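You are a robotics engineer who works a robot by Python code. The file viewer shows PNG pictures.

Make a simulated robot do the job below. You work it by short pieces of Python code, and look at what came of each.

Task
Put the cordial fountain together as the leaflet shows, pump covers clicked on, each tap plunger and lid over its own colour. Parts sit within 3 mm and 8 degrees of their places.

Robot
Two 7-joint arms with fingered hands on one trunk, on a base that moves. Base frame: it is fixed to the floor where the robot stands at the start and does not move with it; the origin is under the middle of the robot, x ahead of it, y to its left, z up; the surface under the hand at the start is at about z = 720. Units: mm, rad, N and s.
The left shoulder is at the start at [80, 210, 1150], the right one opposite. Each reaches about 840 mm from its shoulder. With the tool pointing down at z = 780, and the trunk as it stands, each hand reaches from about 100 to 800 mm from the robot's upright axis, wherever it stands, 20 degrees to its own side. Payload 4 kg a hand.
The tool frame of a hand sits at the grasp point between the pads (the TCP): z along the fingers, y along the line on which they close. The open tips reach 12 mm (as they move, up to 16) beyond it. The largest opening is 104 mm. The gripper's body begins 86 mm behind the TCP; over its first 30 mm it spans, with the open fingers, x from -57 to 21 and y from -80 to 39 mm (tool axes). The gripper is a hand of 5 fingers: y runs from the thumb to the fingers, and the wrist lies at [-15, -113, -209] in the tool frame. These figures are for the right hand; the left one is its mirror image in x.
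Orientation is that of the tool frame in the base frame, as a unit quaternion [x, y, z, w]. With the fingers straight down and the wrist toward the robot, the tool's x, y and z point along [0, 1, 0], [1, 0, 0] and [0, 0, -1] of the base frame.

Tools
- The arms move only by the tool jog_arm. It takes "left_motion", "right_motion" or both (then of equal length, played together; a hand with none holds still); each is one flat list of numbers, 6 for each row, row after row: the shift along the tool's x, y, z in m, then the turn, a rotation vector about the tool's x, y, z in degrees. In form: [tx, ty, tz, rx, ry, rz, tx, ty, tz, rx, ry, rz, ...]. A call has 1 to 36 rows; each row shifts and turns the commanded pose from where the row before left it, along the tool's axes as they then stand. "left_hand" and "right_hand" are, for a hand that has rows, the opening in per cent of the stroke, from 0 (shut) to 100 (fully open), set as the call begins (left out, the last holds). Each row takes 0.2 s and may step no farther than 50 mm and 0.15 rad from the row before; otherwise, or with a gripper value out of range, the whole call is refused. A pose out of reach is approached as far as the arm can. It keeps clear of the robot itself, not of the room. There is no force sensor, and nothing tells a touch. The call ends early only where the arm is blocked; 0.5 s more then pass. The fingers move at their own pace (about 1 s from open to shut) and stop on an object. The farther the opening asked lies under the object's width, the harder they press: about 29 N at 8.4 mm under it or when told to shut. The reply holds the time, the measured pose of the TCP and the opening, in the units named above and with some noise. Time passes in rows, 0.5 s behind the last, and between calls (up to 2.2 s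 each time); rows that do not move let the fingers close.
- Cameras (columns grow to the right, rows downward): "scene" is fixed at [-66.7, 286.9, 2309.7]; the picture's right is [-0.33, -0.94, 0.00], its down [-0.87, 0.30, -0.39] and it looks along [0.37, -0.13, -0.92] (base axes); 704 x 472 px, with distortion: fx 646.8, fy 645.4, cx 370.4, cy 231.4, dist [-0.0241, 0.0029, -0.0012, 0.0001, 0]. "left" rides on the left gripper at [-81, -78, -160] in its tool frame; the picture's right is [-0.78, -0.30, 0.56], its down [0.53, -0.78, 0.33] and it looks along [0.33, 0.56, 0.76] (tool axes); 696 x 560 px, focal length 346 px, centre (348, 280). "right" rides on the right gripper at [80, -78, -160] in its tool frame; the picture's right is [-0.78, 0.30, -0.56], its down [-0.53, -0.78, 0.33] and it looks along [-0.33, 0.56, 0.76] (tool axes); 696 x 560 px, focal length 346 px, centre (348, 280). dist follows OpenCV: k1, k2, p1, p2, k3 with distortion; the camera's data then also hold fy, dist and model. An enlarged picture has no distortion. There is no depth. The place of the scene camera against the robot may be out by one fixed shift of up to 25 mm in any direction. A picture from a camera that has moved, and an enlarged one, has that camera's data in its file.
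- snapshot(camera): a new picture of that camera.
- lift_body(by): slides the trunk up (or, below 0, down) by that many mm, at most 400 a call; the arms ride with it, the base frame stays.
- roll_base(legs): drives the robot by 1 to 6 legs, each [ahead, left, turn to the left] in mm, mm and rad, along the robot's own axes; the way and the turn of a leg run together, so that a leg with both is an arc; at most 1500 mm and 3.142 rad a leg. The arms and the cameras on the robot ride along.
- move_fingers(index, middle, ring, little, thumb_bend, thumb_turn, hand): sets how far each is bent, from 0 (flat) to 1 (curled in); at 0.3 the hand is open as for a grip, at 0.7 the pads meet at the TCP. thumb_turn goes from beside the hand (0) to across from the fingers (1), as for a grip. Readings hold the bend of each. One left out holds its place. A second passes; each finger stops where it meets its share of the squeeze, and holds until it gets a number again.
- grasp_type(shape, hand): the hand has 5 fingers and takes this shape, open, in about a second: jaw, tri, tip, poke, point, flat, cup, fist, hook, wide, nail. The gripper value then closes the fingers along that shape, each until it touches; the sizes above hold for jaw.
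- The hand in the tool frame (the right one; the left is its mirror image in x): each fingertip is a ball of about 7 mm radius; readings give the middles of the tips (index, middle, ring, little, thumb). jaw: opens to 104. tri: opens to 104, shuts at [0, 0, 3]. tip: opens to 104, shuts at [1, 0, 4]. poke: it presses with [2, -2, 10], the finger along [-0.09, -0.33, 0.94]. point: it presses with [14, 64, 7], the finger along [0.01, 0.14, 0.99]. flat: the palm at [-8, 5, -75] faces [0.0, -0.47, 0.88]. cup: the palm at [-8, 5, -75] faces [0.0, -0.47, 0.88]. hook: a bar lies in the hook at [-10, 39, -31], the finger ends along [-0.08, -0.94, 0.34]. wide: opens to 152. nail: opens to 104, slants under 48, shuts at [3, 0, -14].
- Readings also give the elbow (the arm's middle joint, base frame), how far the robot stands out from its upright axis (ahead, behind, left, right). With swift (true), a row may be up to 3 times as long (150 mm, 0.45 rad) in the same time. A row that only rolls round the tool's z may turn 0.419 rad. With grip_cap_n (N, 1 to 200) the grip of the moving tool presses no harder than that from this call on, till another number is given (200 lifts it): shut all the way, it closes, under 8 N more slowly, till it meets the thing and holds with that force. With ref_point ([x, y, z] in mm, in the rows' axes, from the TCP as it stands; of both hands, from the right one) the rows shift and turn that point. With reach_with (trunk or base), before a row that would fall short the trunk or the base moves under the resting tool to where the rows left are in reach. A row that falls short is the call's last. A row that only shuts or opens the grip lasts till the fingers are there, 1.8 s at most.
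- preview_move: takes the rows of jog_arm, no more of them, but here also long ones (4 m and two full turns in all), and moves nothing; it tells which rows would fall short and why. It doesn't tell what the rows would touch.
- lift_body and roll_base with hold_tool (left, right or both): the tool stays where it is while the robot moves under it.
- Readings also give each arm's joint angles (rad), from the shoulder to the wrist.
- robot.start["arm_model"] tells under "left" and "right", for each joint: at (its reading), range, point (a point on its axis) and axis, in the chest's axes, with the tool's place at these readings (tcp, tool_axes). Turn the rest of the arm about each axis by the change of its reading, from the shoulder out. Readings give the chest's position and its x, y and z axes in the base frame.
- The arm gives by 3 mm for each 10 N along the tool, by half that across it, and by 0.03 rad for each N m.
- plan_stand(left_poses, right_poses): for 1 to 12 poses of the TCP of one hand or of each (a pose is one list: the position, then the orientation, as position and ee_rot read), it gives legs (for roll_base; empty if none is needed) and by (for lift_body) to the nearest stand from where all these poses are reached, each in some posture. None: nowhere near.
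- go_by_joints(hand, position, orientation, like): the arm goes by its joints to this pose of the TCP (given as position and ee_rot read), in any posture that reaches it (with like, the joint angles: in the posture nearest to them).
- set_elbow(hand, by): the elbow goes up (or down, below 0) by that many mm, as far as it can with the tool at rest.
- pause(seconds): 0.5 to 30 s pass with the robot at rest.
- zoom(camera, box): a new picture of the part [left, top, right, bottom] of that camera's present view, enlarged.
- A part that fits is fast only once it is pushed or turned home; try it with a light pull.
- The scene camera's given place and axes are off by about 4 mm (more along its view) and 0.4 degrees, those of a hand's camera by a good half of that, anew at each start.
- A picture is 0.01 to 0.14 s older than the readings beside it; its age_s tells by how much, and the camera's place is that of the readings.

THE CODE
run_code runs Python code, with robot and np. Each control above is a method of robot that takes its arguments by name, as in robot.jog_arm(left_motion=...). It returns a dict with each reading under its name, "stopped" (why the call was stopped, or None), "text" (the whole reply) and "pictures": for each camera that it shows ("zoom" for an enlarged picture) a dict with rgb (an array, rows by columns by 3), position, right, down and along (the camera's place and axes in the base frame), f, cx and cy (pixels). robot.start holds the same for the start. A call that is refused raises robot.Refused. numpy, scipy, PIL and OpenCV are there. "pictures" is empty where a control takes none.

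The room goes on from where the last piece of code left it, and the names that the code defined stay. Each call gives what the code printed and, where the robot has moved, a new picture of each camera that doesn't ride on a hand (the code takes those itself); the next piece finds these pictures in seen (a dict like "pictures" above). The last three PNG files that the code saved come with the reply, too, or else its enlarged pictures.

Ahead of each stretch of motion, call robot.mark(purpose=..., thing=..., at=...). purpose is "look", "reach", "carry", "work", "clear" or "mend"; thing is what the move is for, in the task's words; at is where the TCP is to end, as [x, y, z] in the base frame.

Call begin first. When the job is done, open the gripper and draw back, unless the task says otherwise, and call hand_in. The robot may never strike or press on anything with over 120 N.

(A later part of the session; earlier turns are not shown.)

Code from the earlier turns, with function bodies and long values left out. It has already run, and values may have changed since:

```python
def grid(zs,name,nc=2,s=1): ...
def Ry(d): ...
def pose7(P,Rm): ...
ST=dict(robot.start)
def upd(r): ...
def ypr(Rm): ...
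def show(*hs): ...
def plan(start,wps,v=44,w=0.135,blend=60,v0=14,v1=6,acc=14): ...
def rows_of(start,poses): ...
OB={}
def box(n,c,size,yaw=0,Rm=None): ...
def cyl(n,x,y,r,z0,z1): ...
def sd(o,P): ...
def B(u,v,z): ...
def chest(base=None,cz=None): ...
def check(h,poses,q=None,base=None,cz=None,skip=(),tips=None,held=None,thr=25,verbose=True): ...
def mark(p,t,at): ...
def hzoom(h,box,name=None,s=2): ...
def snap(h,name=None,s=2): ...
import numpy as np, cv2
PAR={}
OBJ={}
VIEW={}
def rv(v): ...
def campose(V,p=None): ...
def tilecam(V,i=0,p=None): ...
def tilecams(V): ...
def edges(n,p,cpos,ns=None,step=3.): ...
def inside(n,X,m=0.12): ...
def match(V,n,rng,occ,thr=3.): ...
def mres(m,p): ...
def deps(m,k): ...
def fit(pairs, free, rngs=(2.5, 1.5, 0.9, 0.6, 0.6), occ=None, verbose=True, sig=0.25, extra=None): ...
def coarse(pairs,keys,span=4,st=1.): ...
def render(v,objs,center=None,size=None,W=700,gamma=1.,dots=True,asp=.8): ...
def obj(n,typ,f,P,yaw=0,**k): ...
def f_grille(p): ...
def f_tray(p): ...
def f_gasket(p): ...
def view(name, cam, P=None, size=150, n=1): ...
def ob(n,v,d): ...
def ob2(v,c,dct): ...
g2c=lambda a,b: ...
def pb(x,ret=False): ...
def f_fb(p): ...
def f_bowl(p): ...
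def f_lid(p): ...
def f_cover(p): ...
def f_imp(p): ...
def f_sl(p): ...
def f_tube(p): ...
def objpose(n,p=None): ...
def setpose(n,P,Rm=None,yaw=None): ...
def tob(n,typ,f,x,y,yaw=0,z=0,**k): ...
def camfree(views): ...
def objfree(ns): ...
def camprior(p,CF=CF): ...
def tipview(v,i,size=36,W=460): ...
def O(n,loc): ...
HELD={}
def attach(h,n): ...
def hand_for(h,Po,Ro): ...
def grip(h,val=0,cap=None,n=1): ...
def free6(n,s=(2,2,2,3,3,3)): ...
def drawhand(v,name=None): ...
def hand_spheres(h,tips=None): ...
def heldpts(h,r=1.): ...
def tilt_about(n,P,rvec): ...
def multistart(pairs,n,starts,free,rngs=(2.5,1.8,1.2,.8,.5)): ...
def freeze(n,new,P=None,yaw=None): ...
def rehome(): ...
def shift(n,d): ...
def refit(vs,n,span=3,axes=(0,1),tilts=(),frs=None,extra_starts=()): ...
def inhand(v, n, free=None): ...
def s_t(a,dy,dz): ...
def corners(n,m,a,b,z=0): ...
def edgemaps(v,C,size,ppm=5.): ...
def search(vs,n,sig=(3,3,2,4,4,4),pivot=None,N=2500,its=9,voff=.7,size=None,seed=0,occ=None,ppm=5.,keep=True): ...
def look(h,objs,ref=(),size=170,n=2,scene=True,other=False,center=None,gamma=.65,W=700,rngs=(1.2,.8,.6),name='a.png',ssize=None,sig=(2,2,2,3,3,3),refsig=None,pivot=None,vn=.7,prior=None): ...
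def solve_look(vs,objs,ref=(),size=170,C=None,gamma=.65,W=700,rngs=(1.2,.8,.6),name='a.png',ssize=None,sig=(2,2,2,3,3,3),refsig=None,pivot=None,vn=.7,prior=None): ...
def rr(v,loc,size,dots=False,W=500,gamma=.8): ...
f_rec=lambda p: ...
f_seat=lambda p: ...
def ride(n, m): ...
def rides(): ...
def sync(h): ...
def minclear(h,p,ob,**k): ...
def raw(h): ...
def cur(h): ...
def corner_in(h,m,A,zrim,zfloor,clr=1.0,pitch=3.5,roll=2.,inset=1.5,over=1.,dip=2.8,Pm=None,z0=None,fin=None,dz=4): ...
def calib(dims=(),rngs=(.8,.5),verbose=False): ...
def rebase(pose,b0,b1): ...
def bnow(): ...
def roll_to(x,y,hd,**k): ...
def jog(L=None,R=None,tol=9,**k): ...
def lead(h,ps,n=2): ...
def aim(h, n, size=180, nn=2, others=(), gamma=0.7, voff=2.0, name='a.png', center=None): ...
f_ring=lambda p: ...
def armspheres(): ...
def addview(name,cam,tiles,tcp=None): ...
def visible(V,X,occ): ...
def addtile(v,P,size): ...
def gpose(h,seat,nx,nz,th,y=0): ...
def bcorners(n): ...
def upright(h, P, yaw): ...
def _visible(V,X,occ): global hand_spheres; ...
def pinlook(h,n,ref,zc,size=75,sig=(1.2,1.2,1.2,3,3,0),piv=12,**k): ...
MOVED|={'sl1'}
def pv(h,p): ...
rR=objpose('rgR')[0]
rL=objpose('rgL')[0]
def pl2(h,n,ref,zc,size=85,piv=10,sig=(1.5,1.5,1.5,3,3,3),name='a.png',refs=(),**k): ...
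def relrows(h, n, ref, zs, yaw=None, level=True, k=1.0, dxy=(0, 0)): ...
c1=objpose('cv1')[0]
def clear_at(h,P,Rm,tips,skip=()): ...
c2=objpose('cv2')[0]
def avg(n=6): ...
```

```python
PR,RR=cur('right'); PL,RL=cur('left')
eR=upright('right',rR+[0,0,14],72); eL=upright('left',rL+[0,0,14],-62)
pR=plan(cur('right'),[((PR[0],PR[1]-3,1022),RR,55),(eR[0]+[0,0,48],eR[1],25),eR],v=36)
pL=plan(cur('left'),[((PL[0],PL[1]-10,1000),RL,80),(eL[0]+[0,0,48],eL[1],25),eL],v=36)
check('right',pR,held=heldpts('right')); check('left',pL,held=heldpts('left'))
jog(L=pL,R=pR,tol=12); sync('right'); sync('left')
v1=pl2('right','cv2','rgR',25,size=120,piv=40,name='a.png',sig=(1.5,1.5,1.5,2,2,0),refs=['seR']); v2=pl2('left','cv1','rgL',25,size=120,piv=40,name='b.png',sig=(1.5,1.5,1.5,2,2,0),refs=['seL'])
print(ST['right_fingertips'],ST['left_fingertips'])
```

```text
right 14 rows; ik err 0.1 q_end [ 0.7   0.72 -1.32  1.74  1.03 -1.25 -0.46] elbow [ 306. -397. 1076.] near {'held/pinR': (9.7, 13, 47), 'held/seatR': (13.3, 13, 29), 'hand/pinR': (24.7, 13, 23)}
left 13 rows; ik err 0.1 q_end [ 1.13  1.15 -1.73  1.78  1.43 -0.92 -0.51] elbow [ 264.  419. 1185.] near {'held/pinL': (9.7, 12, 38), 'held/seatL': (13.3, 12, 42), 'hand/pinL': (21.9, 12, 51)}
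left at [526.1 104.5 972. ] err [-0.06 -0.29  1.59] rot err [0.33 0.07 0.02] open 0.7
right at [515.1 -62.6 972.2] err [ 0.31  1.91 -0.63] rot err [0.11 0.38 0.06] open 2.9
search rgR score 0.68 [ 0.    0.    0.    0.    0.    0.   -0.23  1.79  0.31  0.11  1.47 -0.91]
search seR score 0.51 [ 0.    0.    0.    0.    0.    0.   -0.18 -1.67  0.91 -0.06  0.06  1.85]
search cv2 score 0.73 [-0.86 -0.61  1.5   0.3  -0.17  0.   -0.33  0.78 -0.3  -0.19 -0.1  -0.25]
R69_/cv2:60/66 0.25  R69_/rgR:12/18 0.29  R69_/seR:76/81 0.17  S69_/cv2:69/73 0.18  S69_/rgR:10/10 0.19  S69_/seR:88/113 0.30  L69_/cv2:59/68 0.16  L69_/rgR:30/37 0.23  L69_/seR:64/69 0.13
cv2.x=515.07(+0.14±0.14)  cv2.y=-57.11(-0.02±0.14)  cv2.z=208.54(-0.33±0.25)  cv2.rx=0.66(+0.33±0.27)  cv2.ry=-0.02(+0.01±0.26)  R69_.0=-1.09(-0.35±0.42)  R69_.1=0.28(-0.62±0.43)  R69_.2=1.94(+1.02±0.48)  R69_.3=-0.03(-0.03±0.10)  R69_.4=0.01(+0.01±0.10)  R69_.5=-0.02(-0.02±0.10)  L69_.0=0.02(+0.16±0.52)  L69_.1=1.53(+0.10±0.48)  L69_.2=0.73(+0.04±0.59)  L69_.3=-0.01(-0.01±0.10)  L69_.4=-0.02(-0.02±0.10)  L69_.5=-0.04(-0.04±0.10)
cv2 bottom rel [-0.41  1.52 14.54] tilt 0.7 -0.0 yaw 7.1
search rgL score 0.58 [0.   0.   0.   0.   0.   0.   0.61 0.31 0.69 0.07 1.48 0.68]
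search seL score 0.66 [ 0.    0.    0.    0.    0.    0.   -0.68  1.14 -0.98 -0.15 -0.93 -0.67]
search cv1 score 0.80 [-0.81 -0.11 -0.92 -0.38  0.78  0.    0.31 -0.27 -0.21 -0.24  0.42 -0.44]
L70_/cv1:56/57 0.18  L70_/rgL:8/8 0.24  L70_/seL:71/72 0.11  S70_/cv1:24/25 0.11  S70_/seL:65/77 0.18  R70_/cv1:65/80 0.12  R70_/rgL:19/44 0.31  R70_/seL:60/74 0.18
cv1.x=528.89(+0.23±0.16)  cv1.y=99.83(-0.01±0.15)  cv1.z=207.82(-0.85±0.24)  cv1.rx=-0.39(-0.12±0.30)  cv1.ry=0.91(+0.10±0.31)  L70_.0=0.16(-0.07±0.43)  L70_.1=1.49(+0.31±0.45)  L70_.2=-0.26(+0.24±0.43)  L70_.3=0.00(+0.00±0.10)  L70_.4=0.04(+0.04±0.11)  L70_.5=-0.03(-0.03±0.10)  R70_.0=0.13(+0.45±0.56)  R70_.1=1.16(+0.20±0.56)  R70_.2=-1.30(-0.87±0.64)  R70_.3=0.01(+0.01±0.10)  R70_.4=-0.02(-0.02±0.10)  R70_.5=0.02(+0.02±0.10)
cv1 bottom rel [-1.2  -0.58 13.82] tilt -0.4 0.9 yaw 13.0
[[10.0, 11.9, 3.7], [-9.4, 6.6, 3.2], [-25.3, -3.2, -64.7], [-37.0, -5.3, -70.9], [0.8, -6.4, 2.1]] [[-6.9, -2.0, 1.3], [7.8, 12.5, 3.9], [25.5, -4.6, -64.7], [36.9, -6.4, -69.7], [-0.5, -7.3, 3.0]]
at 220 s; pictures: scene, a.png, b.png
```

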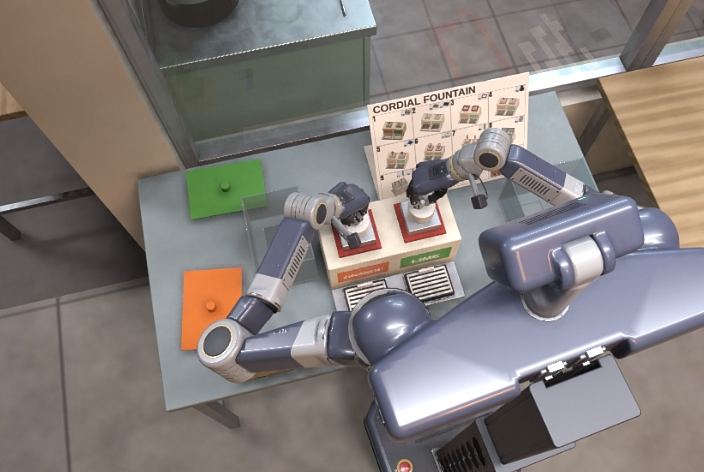

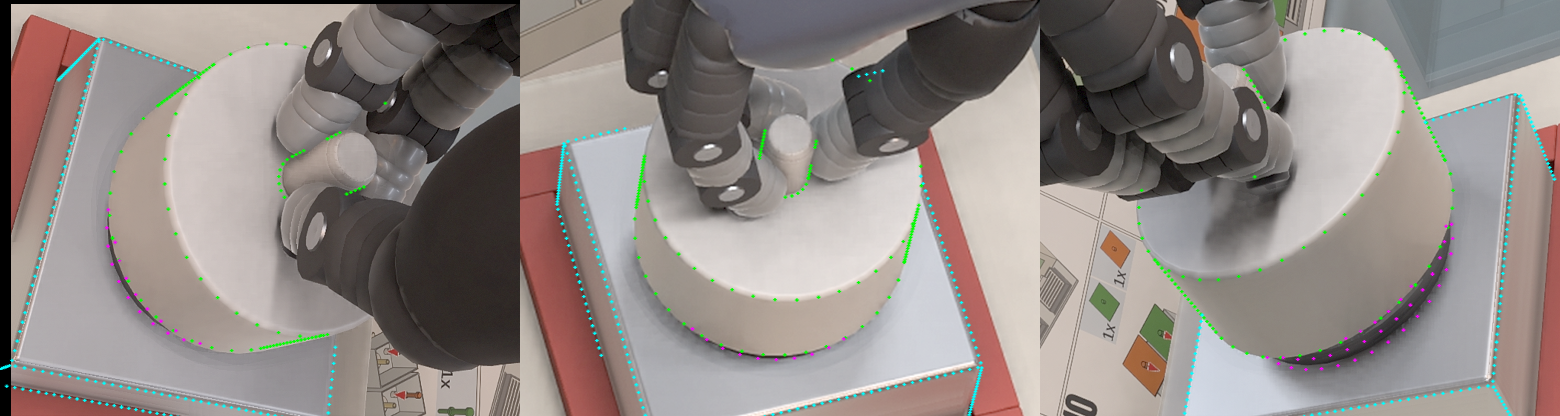

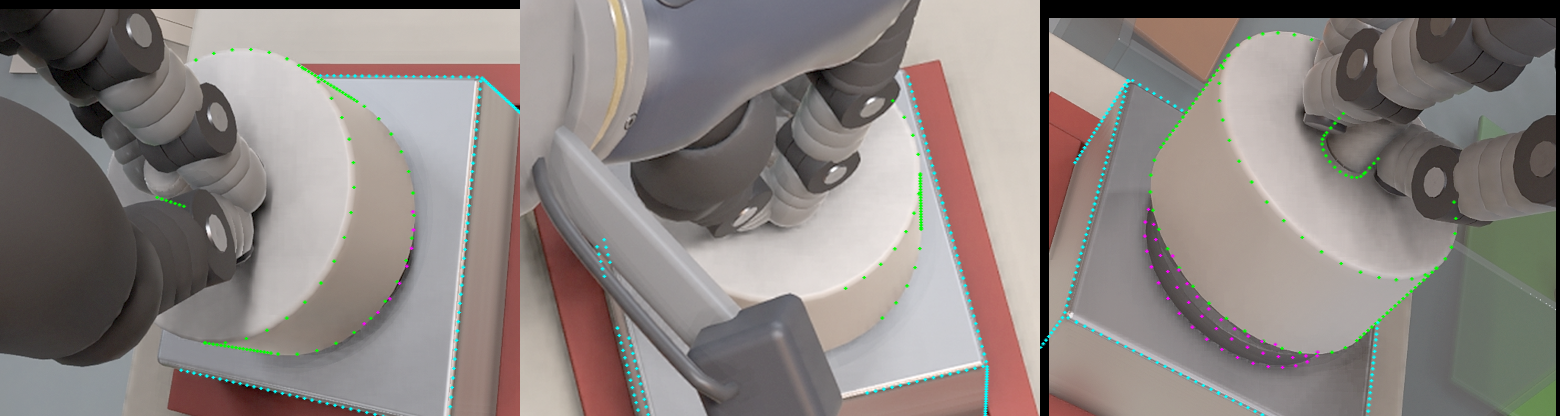

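```python
print([(k,round(v,2)) for k,v in PAR.items() if k.startswith(('se','rg','cv'))and '_0' not in k])
print(OBJ['seL']); print(OBJ['cv1']); print(OBJ['rgL'])
grid([render('R70_',['cv1','rgL','seL'],W=800,gamma=.5,center=O('rgL',(0,0,12)),size=115),render('L69_',['cv2','rgR','seR'],W=800,gamma=.6,center=O('rgR',(0,0,12)),size=115)],'a.png',nc=2)
grid([render('R70_',[],W=800,gamma=.45,center=O('rgL',(0,0,12)),size=115),render('L69_',[],W=800,gamma=.6,center=O('rgR',(0,0,12)),size=115)],'b.png',nc=2)
```

```text
[('cv1.x', 528.89), ('cv1.y', 99.83), ('cv1.z', 207.82), ('cv1.yaw', 12.99), ('cv1.rx', -0.39), ('cv1.ry', 0.91), ('cv2.x', 515.07), ('cv2.y', -57.11), ('cv2.z', 208.54), ('cv2.yaw', 7.13), ('cv2.rx', 0.66), ('cv2.ry', -0.02), ('rgL.x', 530.09), ('rgL.y', 100.41), ('rgL.z', 194.0), ('rgL.yaw', -5.32), ('rgL.rx', np.float64(0.0)), ('rgL.ry', np.float64(0.0)), ('seL.x', 530.09), ('seL.y', 100.41), ('seL.z', 158.98), ('seL.yaw', -5.3), ('seL.rx', np.float64(0.0)), ('seL.ry', np.float64(0.0)), ('rgR.x', 515.48), ('rgR.y', -58.63), ('rgR.z', 194.0), ('rgR.yaw', -5.32), ('rgR.rx', np.float64(0.0)), ('rgR.ry', np.float64(0.0)), ('seR.x', 515.48), ('seR.y', -58.63), ('seR.z', 158.98), ('seR.yaw', -5.3), ('seR.rx', np.float64(0.0)), ('seR.ry', np.float64(0.0))]
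{'f': <function <lambda> at 0x7f6db937c220>, 'type': 'SE', 'step': 3, 'rad': 80}
{'f': <function f_cover at 0x7f6db9507560>, 'type': 'CV', 'rad': 60, 'step': 4.0}
{'f': <function <lambda> at 0x7f6db937e840>, 'type': 'RG', 'step': 2, 'rad': 50}
at 220 s; pictures: a.png, b.png
```

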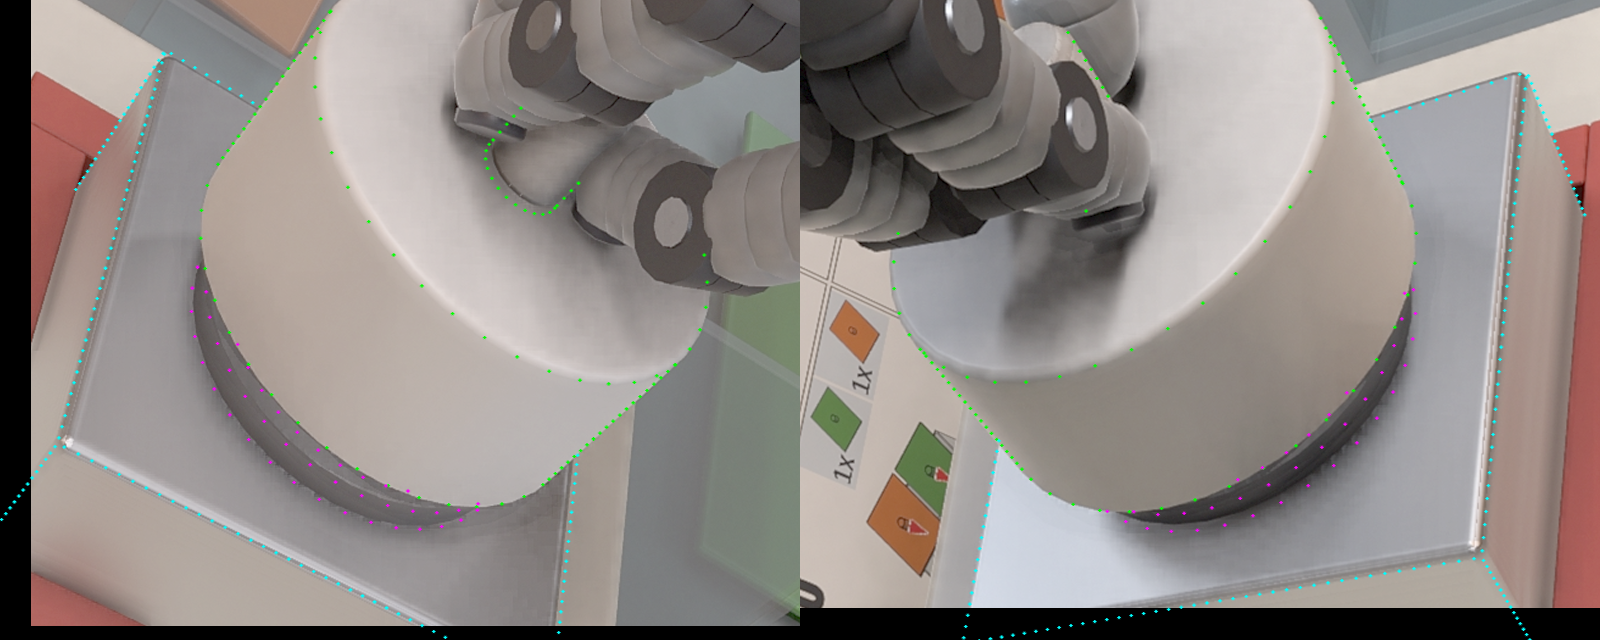

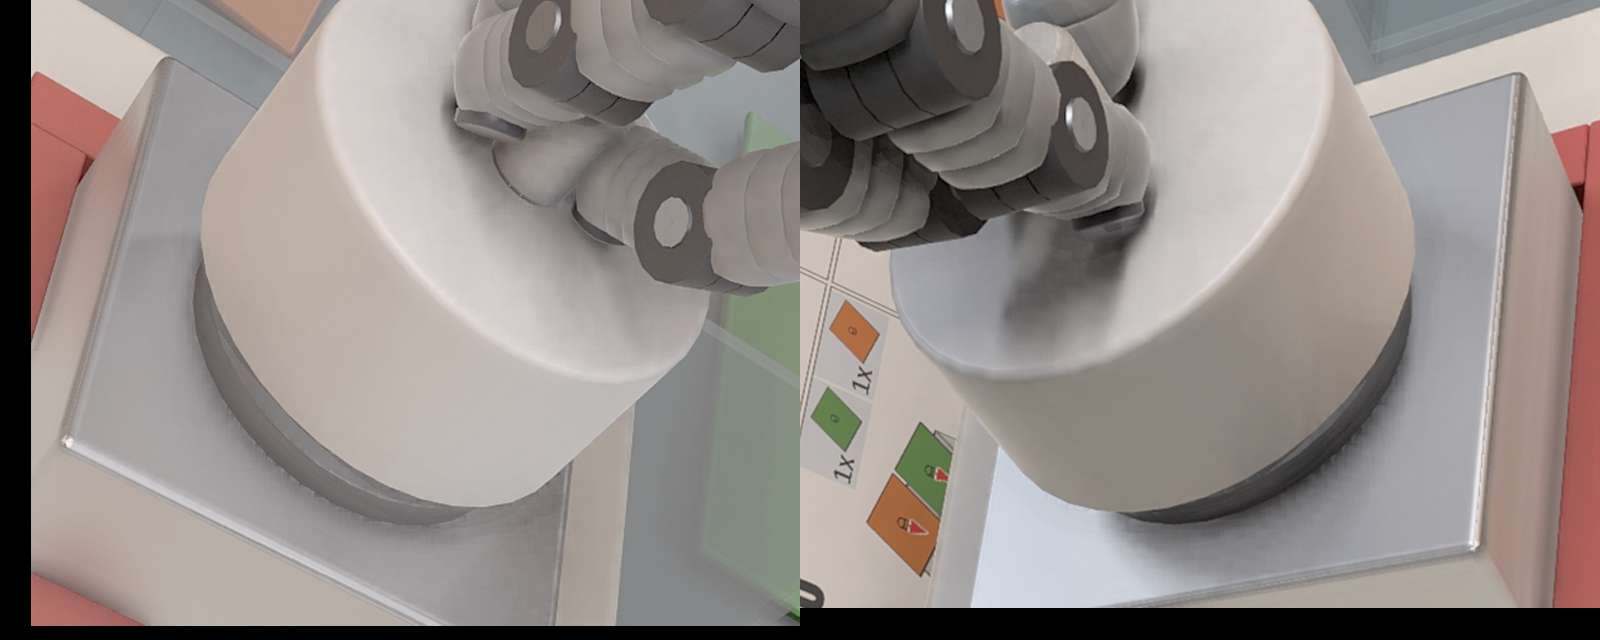

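```python
print([(k,round(v,2)) for k,v in PAR.items() if k.startswith(('SE','RG','CV','TB'))])
OBJ['cv1']['step']=OBJ['cv2']['step']=2.0; OBJ['rgL']['step']=OBJ['rgR']['step']=1.2
def refit(vs,n,rg,se,name):
    fr={k:s for k,s in free6(n,(1.5,1.5,1.5,1.5,1.5,0)).items() if s>0}
    for v in vs:
        if VIEW[v]['cam']!='scene': fr.update({f'{v}.{i}':s for i,s in enumerate([1.2]*3+[.1]*3)})
    fit([(v,o) for v in vs for o in(n,rg)],fr,rngs=(1.4,1.0,.7,.5))
    print(n,objpose(n)[0]-objpose(rg)[0])
    grid([render(v,[n,rg,se],W=520,gamma=.55,center=O(rg,(0,0,14)),size=100) for v in vs],name,nc=3)
refit(v1,'cv2','rgR','seR','a.png'); refit(v2,'cv1','rgL','seL','b.png')
```

```text
[('CV.r', 31.69), ('CV.h', 30.3), ('CV.sr', 5.89), ('CV.sh', 20.5), ('TB.ro', 8.9), ('TB.ri', 6.4), ('TB.h', 77.22), ('RG.ro', 27.18), ('RG.ri', 23.86), ('RG.h', 4.58), ('RG.pr', 3.93), ('RG.pin', 23.6), ('SE.s', 79.3), ('SE.h', 35.0), ('RG.tr', 2.53)]
R69_/cv2:82/88 0.15  R69_/rgR:15/19 0.26  S69_/cv2:91/96 0.16  S69_/rgR:10/10 0.19  L69_/cv2:83/86 0.18  L69_/rgR:30/37 0.19
cv2.x=514.82(-0.25±0.19)  cv2.y=-56.99(+0.12±0.14)  cv2.z=209.33(+0.79±0.35)  cv2.rx=0.31(-0.36±0.20)  cv2.ry=-0.14(-0.11±0.22)  R69_.0=-0.72(+0.37±0.41)  R69_.1=1.11(+0.83±0.39)  R69_.2=1.05(-0.88±0.66)  R69_.3=-0.00(+0.02±0.09)  R69_.4=0.01(+0.00±0.09)  R69_.5=-0.01(+0.01±0.10)  L69_.0=-0.02(-0.04±0.50)  L69_.1=1.40(-0.13±0.53)  L69_.2=0.73(+0.01±0.64)  L69_.3=-0.03(-0.01±0.09)  L69_.4=-0.00(+0.02±0.09)  L69_.5=-0.04(-0.00±0.10)
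cv2 [-0.66  1.64 15.33]
L70_/cv1:74/74 0.16  L70_/rgL:8/8 0.24  S70_/cv1:31/33 0.15  R70_/cv1:87/99 0.14  R70_/rgL:39/42 0.16
cv1.x=529.07(+0.18±0.18)  cv1.y=99.79(-0.04±0.15)  cv1.z=207.18(-0.64±0.25)  cv1.rx=-0.24(+0.15±0.26)  cv1.ry=0.87(-0.04±0.27)  L70_.0=0.61(+0.45±0.43)  L70_.1=1.33(-0.16±0.40)  L70_.2=-1.21(-0.95±0.65)  L70_.3=-0.01(-0.01±0.09)  L70_.4=0.05(+0.00±0.09)  L70_.5=-0.03(+0.00±0.10)  R70_.0=0.33(+0.20±0.52)  R70_.1=1.26(+0.10±0.53)  R70_.2=-2.08(-0.78±0.58)  R70_.3=-0.01(-0.02±0.09)  R70_.4=-0.00(+0.02±0.09)  R70_.5=0.02(-0.00±0.09)
cv1 [-1.02 -0.62 13.18]
at 220 s; pictures: a.png, b.png
```

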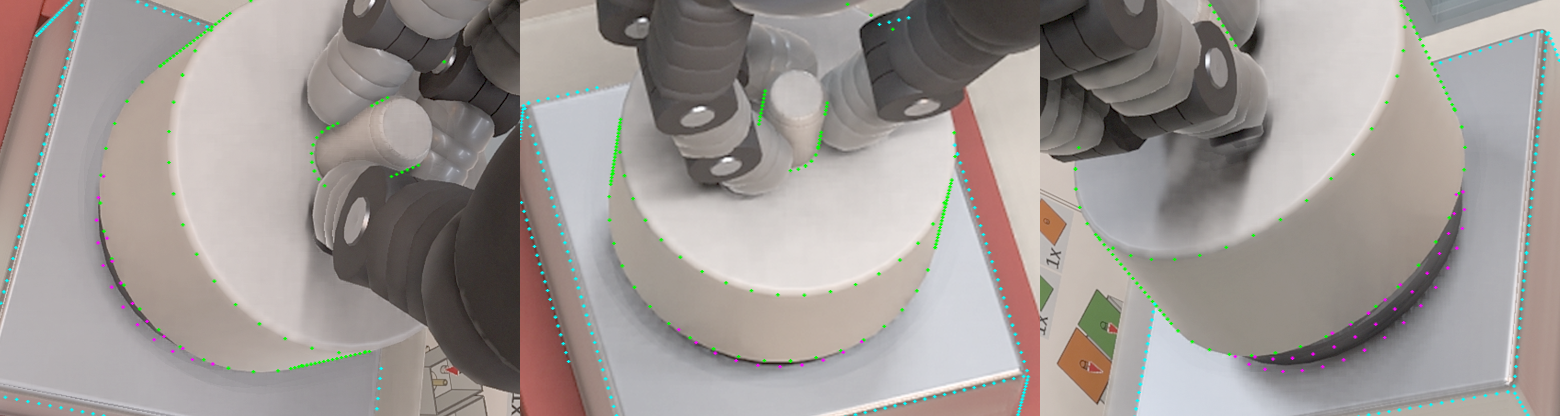

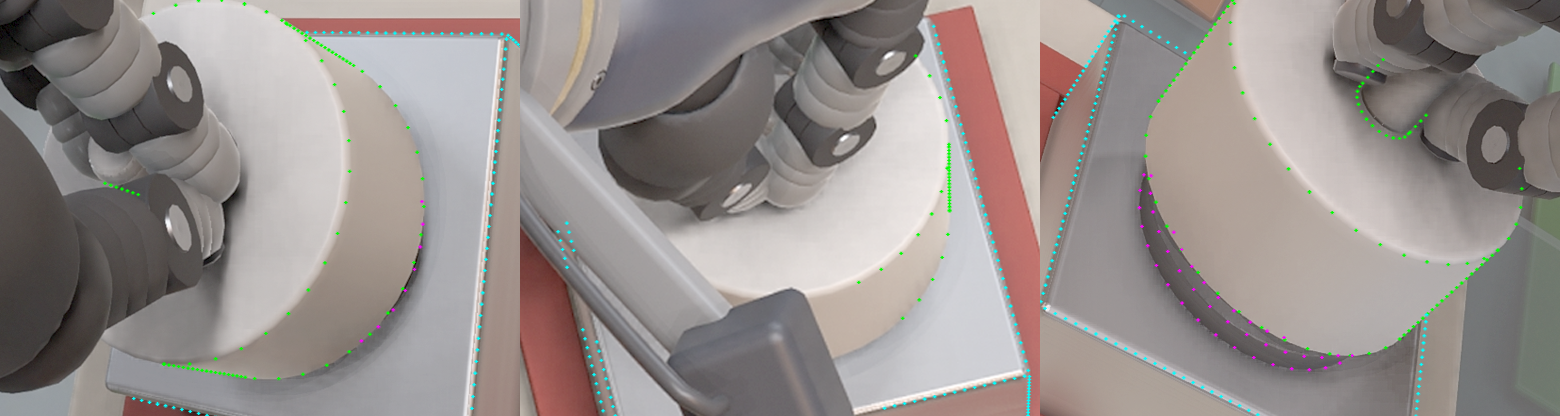

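```python
PAR['cv2.z']-=2.0; PAR['cv2.x']+=.65; PAR['cv2.y']-=.45
for v in('R69_','L69_'): PAR[v+'.2']-=2.0; PAR[v+'.0']+=.65; PAR[v+'.1']-=.45
refit(v1,'cv2','rgR','seR','a.png')
```

```text
R69_/cv2:83/88 0.15  R69_/rgR:10/10 0.26  S69_/cv2:90/95 0.18  S69_/rgR:10/10 0.19  L69_/cv2:88/90 0.19  L69_/rgR:26/28 0.19
cv2.x=515.66(+0.20±0.20)  cv2.y=-57.49(-0.05±0.15)  cv2.z=206.92(-0.42±0.37)  cv2.rx=0.26(-0.04±0.21)  cv2.ry=-0.18(-0.04±0.22)  R69_.0=0.18(+0.25±0.41)  R69_.1=0.67(+0.01±0.39)  R69_.2=-1.59(-0.65±0.65)  R69_.3=-0.01(-0.00±0.09)  R69_.4=0.02(+0.00±0.09)  R69_.5=-0.01(-0.00±0.10)  L69_.0=0.82(+0.18±0.51)  L69_.1=1.04(+0.08±0.53)  L69_.2=-1.68(-0.41±0.65)  L69_.3=-0.02(+0.01±0.09)  L69_.4=0.03(+0.03±0.09)  L69_.5=-0.03(+0.00±0.10)
cv2 [ 0.19  1.14 12.92]
at 220 s; pictures: a.png
```

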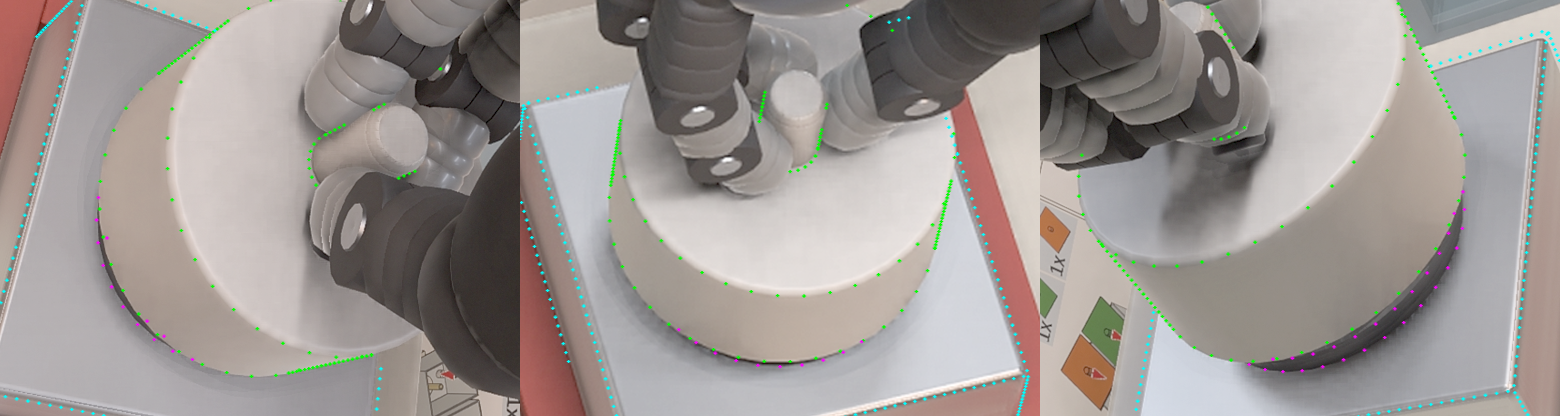

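```python
fr={'SE.s':1.,'SE.h':1.,'seL.x':.4,'seL.y':.4,'seR.x':.4,'seR.y':.4}
fit([(v,'seR') for v in v1]+[(v,'seL') for v in v2],fr,rngs=(1.4,1.,.7,.5))
pR=relrows('right','cv2','rgR',(10,7.5,6,5,4,3)); pL=relrows('left','cv1','rgL',(10,7.5,6,5,4,3))
jog(L=pL,R=pR); sync('right'); sync('left')
def cvlook(h,n,se,rg,name):
    vs=look(h,[n],[se],size=125,n=1,sig=(1,1,1.5,1.5,1.5,0),scene=True,other=True,gamma=.6,center=O(rg,(0,0,15)),ssize=125,vn=1.1,W=520,pivot=O(n,(0,0,20)),rngs=(.9,.6,.45),name=name)
    print(n,'rel',objpose(n)[0]-objpose(rg)[0],'tilt',round(PAR[n+'.rx'],1),round(PAR[n+'.ry'],1)); return vs
v1=cvlook('right','cv2','seR','rgR','a.png'); v2=cvlook('left','cv1','seL','rgL','b.png')
```

```text
R69_/seR:91/96 0.19  S69_/seR:109/122 0.15  L69_/seR:58/72 0.20  L70_/seL:72/72 0.24  S70_/seL:70/80 0.13  R70_/seL:76/79 0.25
SE.s=78.73(-0.57±0.07)  SE.h=34.57(-0.43±0.11)  seL.x=529.99(-0.11±0.08)  seL.y=100.15(-0.27±0.06)  seR.x=515.71(+0.23±0.07)  seR.y=-58.63(+0.00±0.05)
left at [528.1 104.3 961.1] err [ 1.67 -0.63 -0.69] rot err [-0.24  0.87 -0.  ] open 0.9
right at [515.2 -64.2 961.4] err [ 0.14 -0.67 -0.91] rot err [ 0.26 -0.18 -0.  ] open 3.6
search seR score 0.70 [ 0.    0.    0.    0.    0.    0.   -0.34 -0.47 -0.05  1.05 -0.03 -0.19]
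search cv2 score 0.67 [-1.09  0.1   3.11 -0.08 -0.21  0.    0.17  0.46 -0.03 -0.2   0.22 -0.06]
R71_/cv2:85/91 0.17  R71_/seR:112/121 0.10  S71_/cv2:82/96 0.23  S71_/seR:115/131 0.17  L71_/cv2:81/88 0.15  L71_/seR:87/90 0.20
cv2.x=514.49(-0.10±0.13)  cv2.y=-59.11(+0.03±0.11)  cv2.z=199.21(+0.00±0.21)  cv2.rx=0.02(-0.02±0.22)  cv2.ry=-0.14(+0.04±0.24)  R71_.0=-0.05(+0.13±0.39)  R71_.1=0.41(+0.42±0.39)  R71_.2=-1.06(-0.97±0.40)  R71_.3=-0.04(-0.04±0.09)  R71_.4=0.01(+0.01±0.09)  R71_.5=-0.05(-0.05±0.09)  L71_.0=0.84(-0.01±0.49)  L71_.1=-0.16(-0.35±0.43)  L71_.2=-0.46(-0.20±0.52)  L71_.3=0.01(+0.01±0.10)  L71_.4=-0.05(-0.05±0.09)  L71_.5=-0.02(-0.02±0.09)
cv2 rel [-0.99 -0.48  5.21] tilt 0.0 -0.1
search seL score 0.71 [ 0.    0.    0.    0.    0.    0.    0.73  0.45 -1.37 -0.02 -0.75  0.01]
search cv1 score 0.75 [-1.45  0.3  -0.02 -0.62  0.06  0.    0.34  0.36  0.18 -0.04  0.32 -0.46]
L72_/cv1:69/74 0.14  L72_/seL:83/85 0.20  S72_/cv1:30/33 0.10  S72_/seL:68/80 0.16  R72_/cv1:85/101 0.14  R72_/seL:83/93 0.14
cv1.x=530.36(+0.05±0.14)  cv1.y=99.82(-0.04±0.12)  cv1.z=196.33(+0.03±0.22)  cv1.rx=-0.61(+0.02±0.26)  cv1.ry=-0.20(-0.25±0.28)  L72_.0=0.69(-0.37±0.41)  L72_.1=0.98(+0.17±0.43)  L72_.2=-0.58(+0.61±0.42)  L72_.3=-0.03(-0.03±0.10)  L72_.4=0.02(+0.02±0.11)  L72_.5=0.02(+0.02±0.10)  R72_.0=0.42(+0.49±0.50)  R72_.1=0.47(+0.89±0.46)  R72_.2=-1.33(-0.88±0.53)  R72_.3=0.01(+0.01±0.10)  R72_.4=0.04(+0.04±0.10)  R72_.5=-0.01(-0.01±0.09)
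cv1 rel [ 0.26 -0.6   2.33] tilt -0.6 -0.2
at 222 s; pictures: scene, a.png, b.png
```

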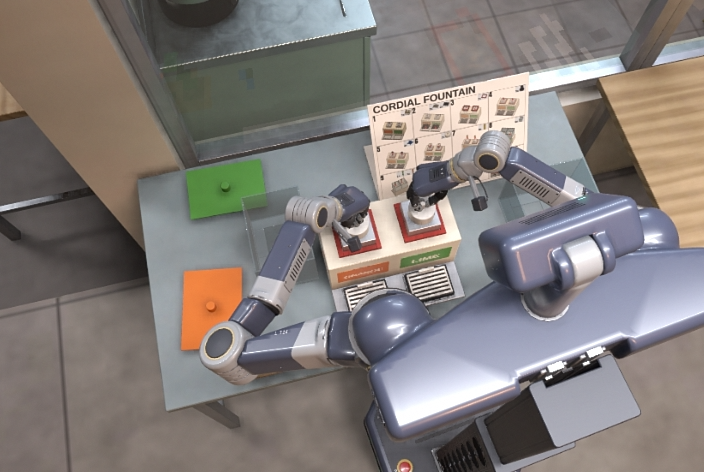

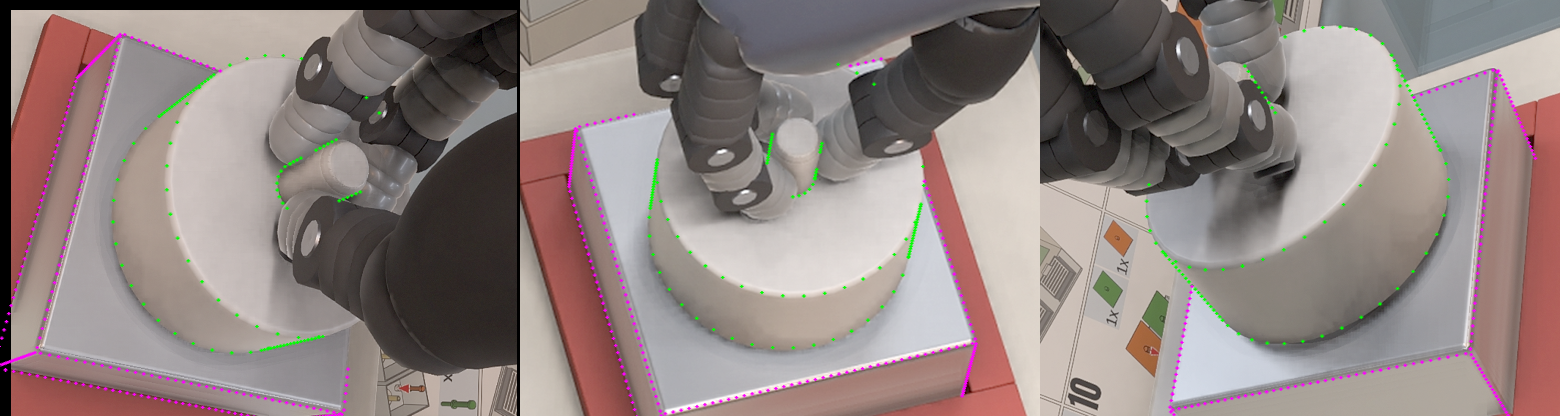

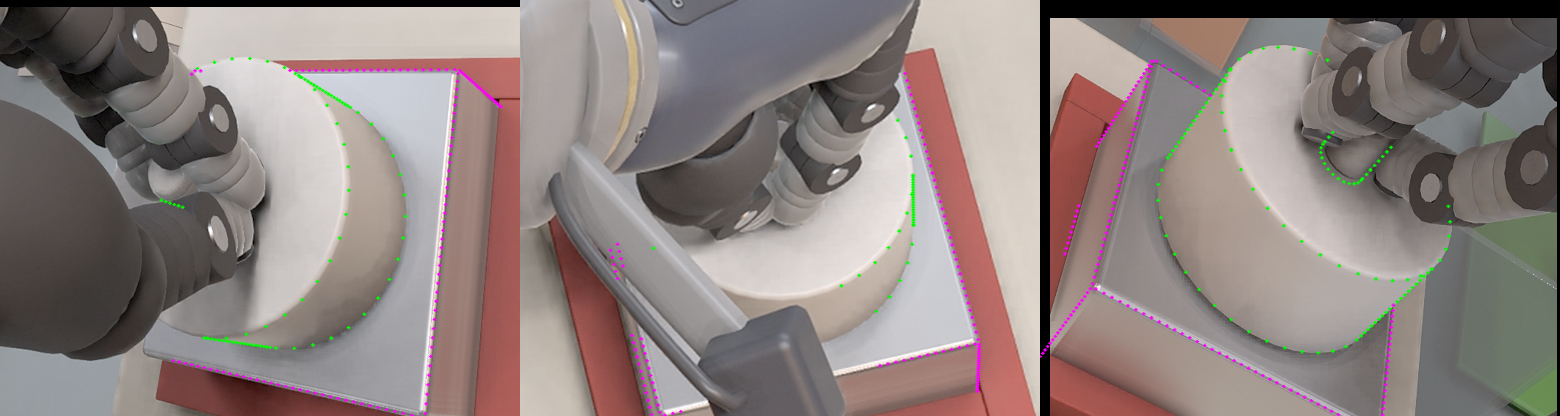

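```python
P,Rm=cur('right'); d=objpose('cv2')[0]-rR; s=np.array([-d[0],-d[1],0])
pR=[(P+s*.5+[0,0,1.8],Rm),(P+s+[0,0,2.0],Rm),(P+s+[0,0,.8],Rm),(P+s+[0,0,-.5],Rm),(P+s+[0,0,-2],Rm)]
attach('right','cv2')
jog(R=pR); sync('right')
v1=cvlook('right','cv2','seR','rgR','a.png'); show('right'); print(ST['right_fingertips'])
```

```text
right at [515.3 -65.  960.4] err [-0.89 -1.28  1.  ] rot err [0. 0. 0.] open 3.9
search seR score 0.70 [ 0.    0.    0.    0.    0.    0.   -1.2  -0.41  0.32  1.02  0.07 -0.24]
search cv2 score 0.66 [ 1.18  1.05 -0.18  0.02  0.77  0.    0.32  0.67  0.07 -0.07 -0.03 -0.09]
R73_/cv2:78/87 0.23  R73_/seR:119/122 0.14  S73_/cv2:87/97 0.26  S73_/seR:118/134 0.17  L73_/cv2:77/86 0.14  L73_/seR:87/89 0.15
cv2.x=515.45(-0.01±0.12)  cv2.y=-58.75(+0.04±0.12)  cv2.z=197.90(-0.15±0.22)  cv2.rx=0.11(-0.01±0.23)  cv2.ry=0.82(+0.14±0.24)  R73_.0=-0.95(-0.06±0.39)  R73_.1=0.49(+0.23±0.39)  R73_.2=-0.45(-0.84±0.42)  R73_.3=-0.07(-0.07±0.09)  R73_.4=0.00(+0.00±0.09)  R73_.5=-0.03(-0.03±0.09)  L73_.0=1.15(+0.20±0.48)  L73_.1=-0.07(-0.12±0.43)  L73_.2=-0.43(-0.09±0.51)  L73_.3=0.01(+0.01±0.10)  L73_.4=-0.01(-0.01±0.09)  L73_.5=-0.03(-0.03±0.09)
cv2 rel [-0.03 -0.12  3.9 ] tilt 0.1 0.8
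right [515.3 -65.  960.4] ypr [72.02 -2.04  0.89] open 3.9 tri elbow [298.0, -396.1, 1074.1] q [0.712, 0.695, -1.333, 1.717, 1.026, -1.23, -0.489]
t 223.4 base [88.8, -50.6, 0.007] chest z 1305.7
[[10.8, 12.2, 4.4], [-9.4, 6.6, 3.2], [-25.3, -3.2, -64.7], [-37.0, -5.3, -70.9], [0.8, -6.4, 2.1]]
at 223 s; pictures: scene, a.png
```

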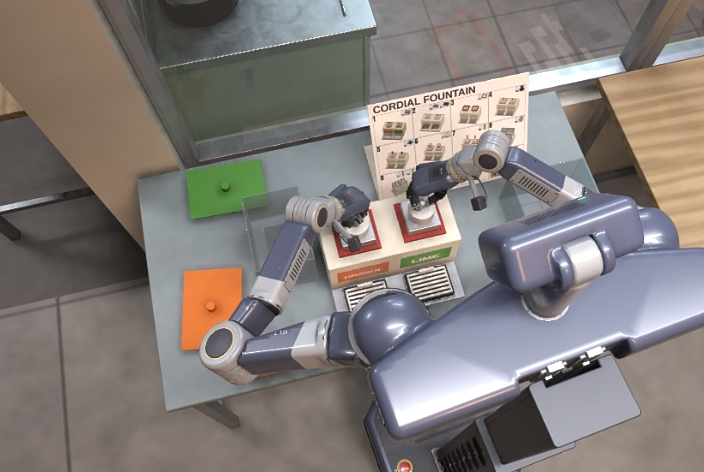

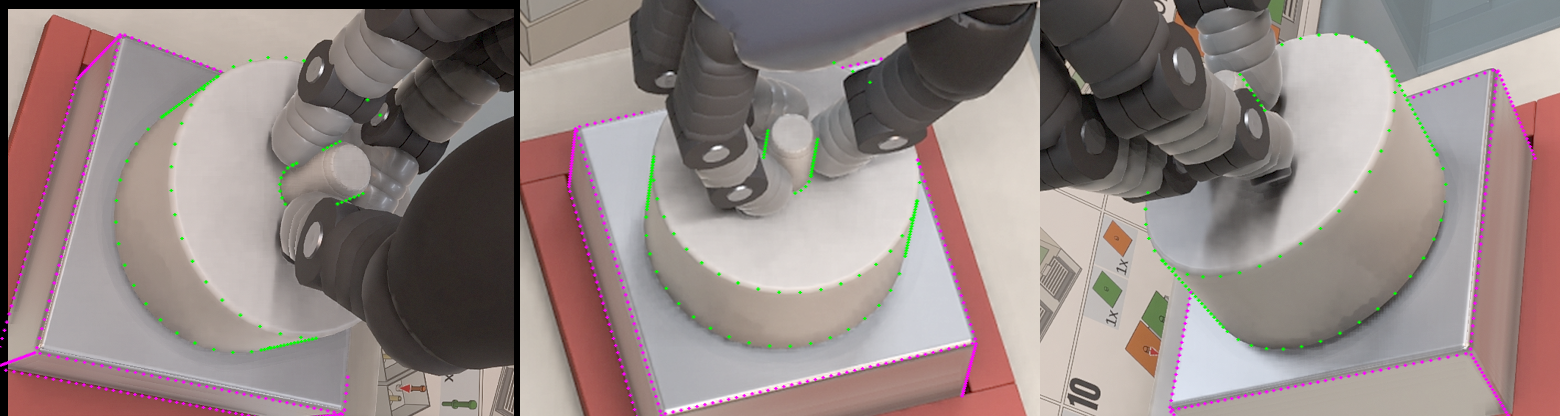

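```python
mark('work','pump covers',cur('right')[0]-[0,0,4])
def vrows(h,dzs):
    P,Rm=cur(h); return [(P+[0,0,z],Rm) for z in dzs]
zR0=cur('right')[0][2]; zL0=cur('left')[0][2]
attach('right','cv2'); attach('left','cv1')
jog(R=vrows('right',(-1.5,-3,-4.5,-6,-7)),L=vrows('left',(-1.5,-3,-4,-5,-5.5)),tol=20); sync('right'); sync('left')
v1=cvlook('right','cv2','seR','rgR','a.png'); v2=cvlook('left','cv1','seL','rgL','b.png'); print(ST['right_fingertips'],ST['left_fingertips'])
```

```text
left at [526.5 104.1 959.7] err [-1.6 -0.2  3.9] rot err [0. 0. 0.] open 0.8
right at [515.6 -64.7 959.3] err [0.3 0.3 5.9] rot err [0. 0. 0.] open 3.5
search seR score 0.66 [ 0.    0.    0.    0.    0.    0.   -0.21  0.69  0.93  2.46 -0.36  0.  ]
search cv2 score 0.71 [-0.87  0.29 -1.22  0.1  -0.47  0.   -0.12  0.86  0.07 -0.29  0.36 -0.23]
R74_/cv2:81/87 0.17  R74_/seR:109/111 0.12  S74_/cv2:92/96 0.21  S74_/seR:118/134 0.17  L74_/cv2:85/98 0.14  L74_/seR:70/90 0.24
cv2.x=515.13(+0.04±0.13)  cv2.y=-58.34(-0.24±0.11)  cv2.z=194.95(-0.64±0.22)  cv2.rx=0.14(-0.11±0.22)  cv2.ry=0.36(+0.09±0.23)  R74_.0=-0.22(+0.11±0.38)  R74_.1=1.64(+0.09±0.39)  R74_.2=-0.08(-1.09±0.40)  R74_.3=-0.03(-0.03±0.09)  R74_.4=-0.04(-0.04±0.10)  R74_.5=-0.07(-0.07±0.09)  L74_.0=2.07(-0.10±0.49)  L74_.1=-0.12(-0.12±0.46)  L74_.2=-0.55(-0.33±0.54)  L74_.3=0.01(+0.01±0.10)  L74_.4=0.02(+0.02±0.10)  L74_.5=0.02(+0.02±0.10)
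cv2 rel [-0.34  0.29  0.95] tilt 0.1 0.4
search seL score 0.69 [ 0.    0.    0.    0.    0.    0.    0.97  0.28  0.6  -0.24  0.08  1.62]
search cv1 score 0.72 [ 1.01  0.53  0.49  0.52  0.69  0.    0.32  0.59  0.04 -0.32  0.47  0.11]
L75_/cv1:73/75 0.14  L75_/seL:83/87 0.10  S75_/cv1:33/36 0.16  S75_/seL:64/77 0.16  R75_/cv1:80/100 0.19  R75_/seL:79/90 0.22
cv1.x=529.69(+0.15±0.14)  cv1.y=100.28(-0.04±0.12)  cv1.z=194.46(-0.75±0.25)  cv1.rx=-0.16(-0.07±0.27)  cv1.ry=0.45(-0.03±0.27)  L75_.0=1.41(+0.13±0.40)  L75_.1=0.94(+0.07±0.43)  L75_.2=0.15(-0.49±0.39)  L75_.3=0.01(+0.01±0.10)  L75_.4=0.02(+0.02±0.11)  L75_.5=-0.03(-0.03±0.10)  R75_.0=-0.42(+0.15±0.53)  R75_.1=1.00(+0.45±0.48)  R75_.2=0.85(-0.87±0.55)  R75_.3=-0.00(-0.00±0.10)  R75_.4=0.01(+0.01±0.10)  R75_.5=-0.03(-0.03±0.10)
cv1 rel [-0.41 -0.13  0.46] tilt -0.2 0.5
[[8.7, 12.2, 3.8], [-9.4, 6.6, 3.2], [-25.3, -3.2, -64.7], [-37.0, -5.3, -70.9], [0.8, -6.4, 2.1]] [[-6.5, -2.1, 2.8], [10.1, 11.1, 2.5], [25.5, -4.6, -64.7], [36.9, -6.4, -69.7], [-0.5, -7.3, 3.0]]
at 225 s; pictures: scene, a.png, b.png
```

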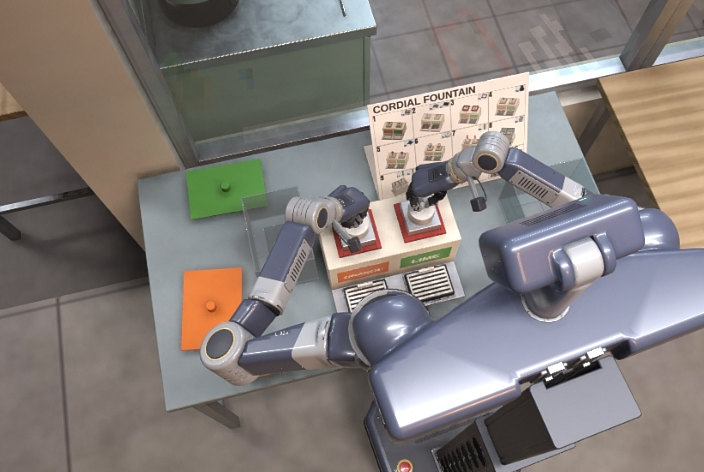

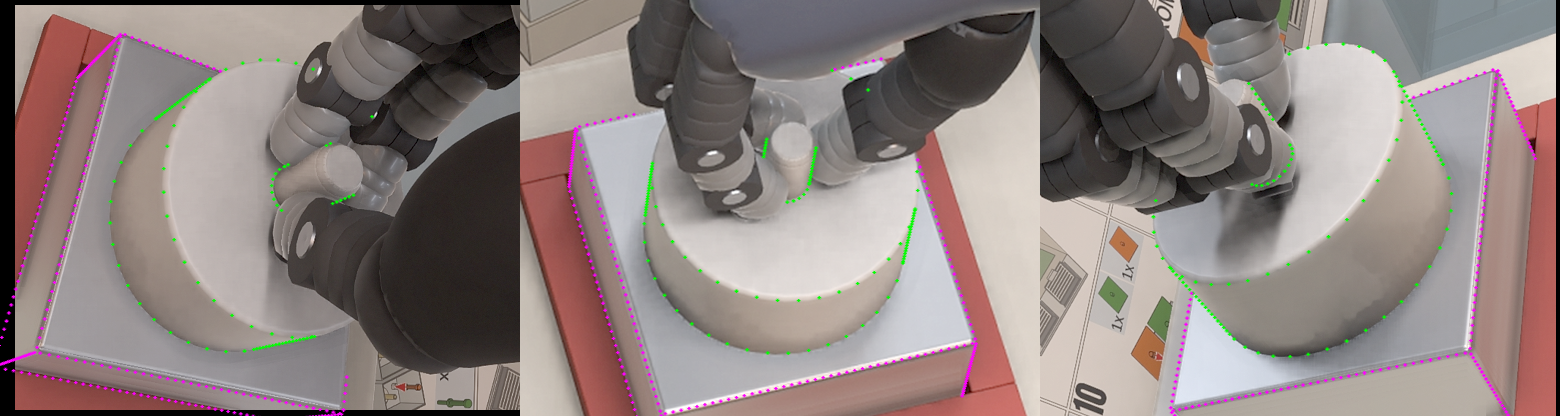

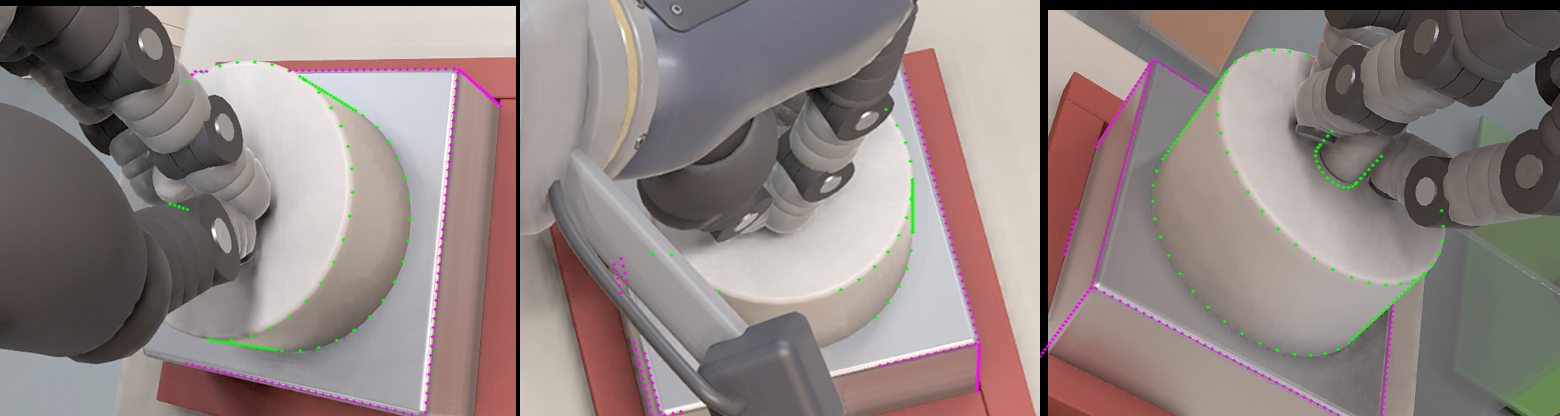

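```python
attach('right','cv2'); attach('left','cv1')
r=jog(R=vrows('right',(-2,-4,-6,-6)),L=vrows('left',(-2.5,-5,-7,-7)),tol=20); print(r['stopped']); sync('right'); sync('left')
v1=cvlook('right','cv2','seR','rgR','a.png'); v2=cvlook('left','cv1','seL','rgL','b.png'); print(ST['right_fingertips'],ST['left_fingertips']); show()
```

```text
left at [526.6 104.6 959.5] err [0.1 0.5 6.8] rot err [0. 0. 0.] open 0.9
right at [515.7 -64.  958.8] err [0.1 0.7 5.5] rot err [0. 0. 0.] open 3.5
None
search seR score 0.68 [ 0.    0.    0.    0.    0.    0.   -0.17  0.86  0.2   1.31 -0.36 -0.65]
search cv2 score 0.72 [-0.25 -0.47  0.76  0.2   0.01  0.   -0.12  0.33 -0.06 -0.39  0.44 -0.33]
R76_/cv2:82/89 0.15  R76_/seR:114/118 0.10  S76_/cv2:87/95 0.18  S76_/seR:116/133 0.17  L76_/cv2:78/87 0.15  L76_/seR:77/90 0.16
cv2.x=515.20(+0.18±0.12)  cv2.y=-58.30(-0.28±0.11)  cv2.z=194.63(-0.58±0.22)  cv2.rx=0.12(-0.25±0.22)  cv2.ry=0.40(+0.08±0.23)  R76_.0=-0.35(-0.06±0.37)  R76_.1=0.98(-0.20±0.39)  R76_.2=0.02(-0.13±0.39)  R76_.3=-0.01(-0.01±0.09)  R76_.4=-0.03(-0.03±0.09)  R76_.5=-0.04(-0.04±0.09)  L76_.0=1.10(+0.18±0.49)  L76_.1=0.20(+0.13±0.46)  L76_.2=-1.31(-0.33±0.54)  L76_.3=-0.00(-0.00±0.10)  L76_.4=-0.00(-0.00±0.10)  L76_.5=-0.05(-0.05±0.09)
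cv2 rel [-0.28  0.33  0.63] tilt 0.1 0.4
search seL score 0.68 [ 0.    0.    0.    0.    0.    0.    1.06  0.04  0.32 -0.23 -0.24  0.29]
search cv1 score 0.71 [ 0.22 -0.66 -0.19 -0.29 -0.1   0.   -0.12  0.42 -0.63 -0.23  0.68  0.14]
L77_/cv1:75/76 0.17  L77_/seL:85/87 0.21  S77_/cv1:32/36 0.15  S77_/seL:62/77 0.15  R77_/cv1:83/99 0.13  R77_/seL:77/89 0.12
cv1.x=529.99(-0.12±0.14)  cv1.y=100.12(+0.08±0.12)  cv1.z=194.20(+0.11±0.22)  cv1.rx=-0.37(+0.06±0.26)  cv1.ry=0.33(+0.06±0.27)  L77_.0=1.02(+0.08±0.41)  L77_.1=0.61(+0.15±0.43)  L77_.2=-0.76(-0.45±0.41)  L77_.3=-0.01(-0.01±0.10)  L77_.4=0.03(+0.03±0.11)  L77_.5=-0.01(-0.01±0.10)  R77_.0=-0.21(+0.25±0.50)  R77_.1=0.93(+0.49±0.45)  R77_.2=0.33(-0.10±0.53)  R77_.3=0.03(+0.03±0.10)  R77_.4=0.00(+0.00±0.10)  R77_.5=0.02(+0.02±0.10)
cv1 rel [-0.1 -0.3  0.2] tilt -0.4 0.3
[[9.9, 12.9, 4.3], [-10.3, 4.9, 2.3], [-25.3, -3.2, -64.7], [-37.0, -5.3, -70.9], [0.0, -5.7, 2.1]] [[-6.5, -2.1, 2.8], [8.9, 12.5, 3.9], [25.5, -4.6, -64.7], [36.9, -6.4, -69.7], [-0.8, -6.6, 1.8]]
left [526.6 104.6 959.5] ypr [-61.92  -1.07   0.99] open 0.9 tri elbow [262.2, 413.2, 1172.8] q [1.14, 1.11, -1.747, 1.765, 1.379, -0.895, -0.522]
right [515.7 -64.  958.8] ypr [72.08 -2.14  0.78] open 3.5 tri elbow [298.0, -393.5, 1070.9] q [0.71, 0.688, -1.335, 1.707, 1.019, -1.22, -0.497]
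t 225.9 base [88.8, -50.6, 0.007] chest z 1305.7
at 226 s; pictures: scene, a.png, b.png
```

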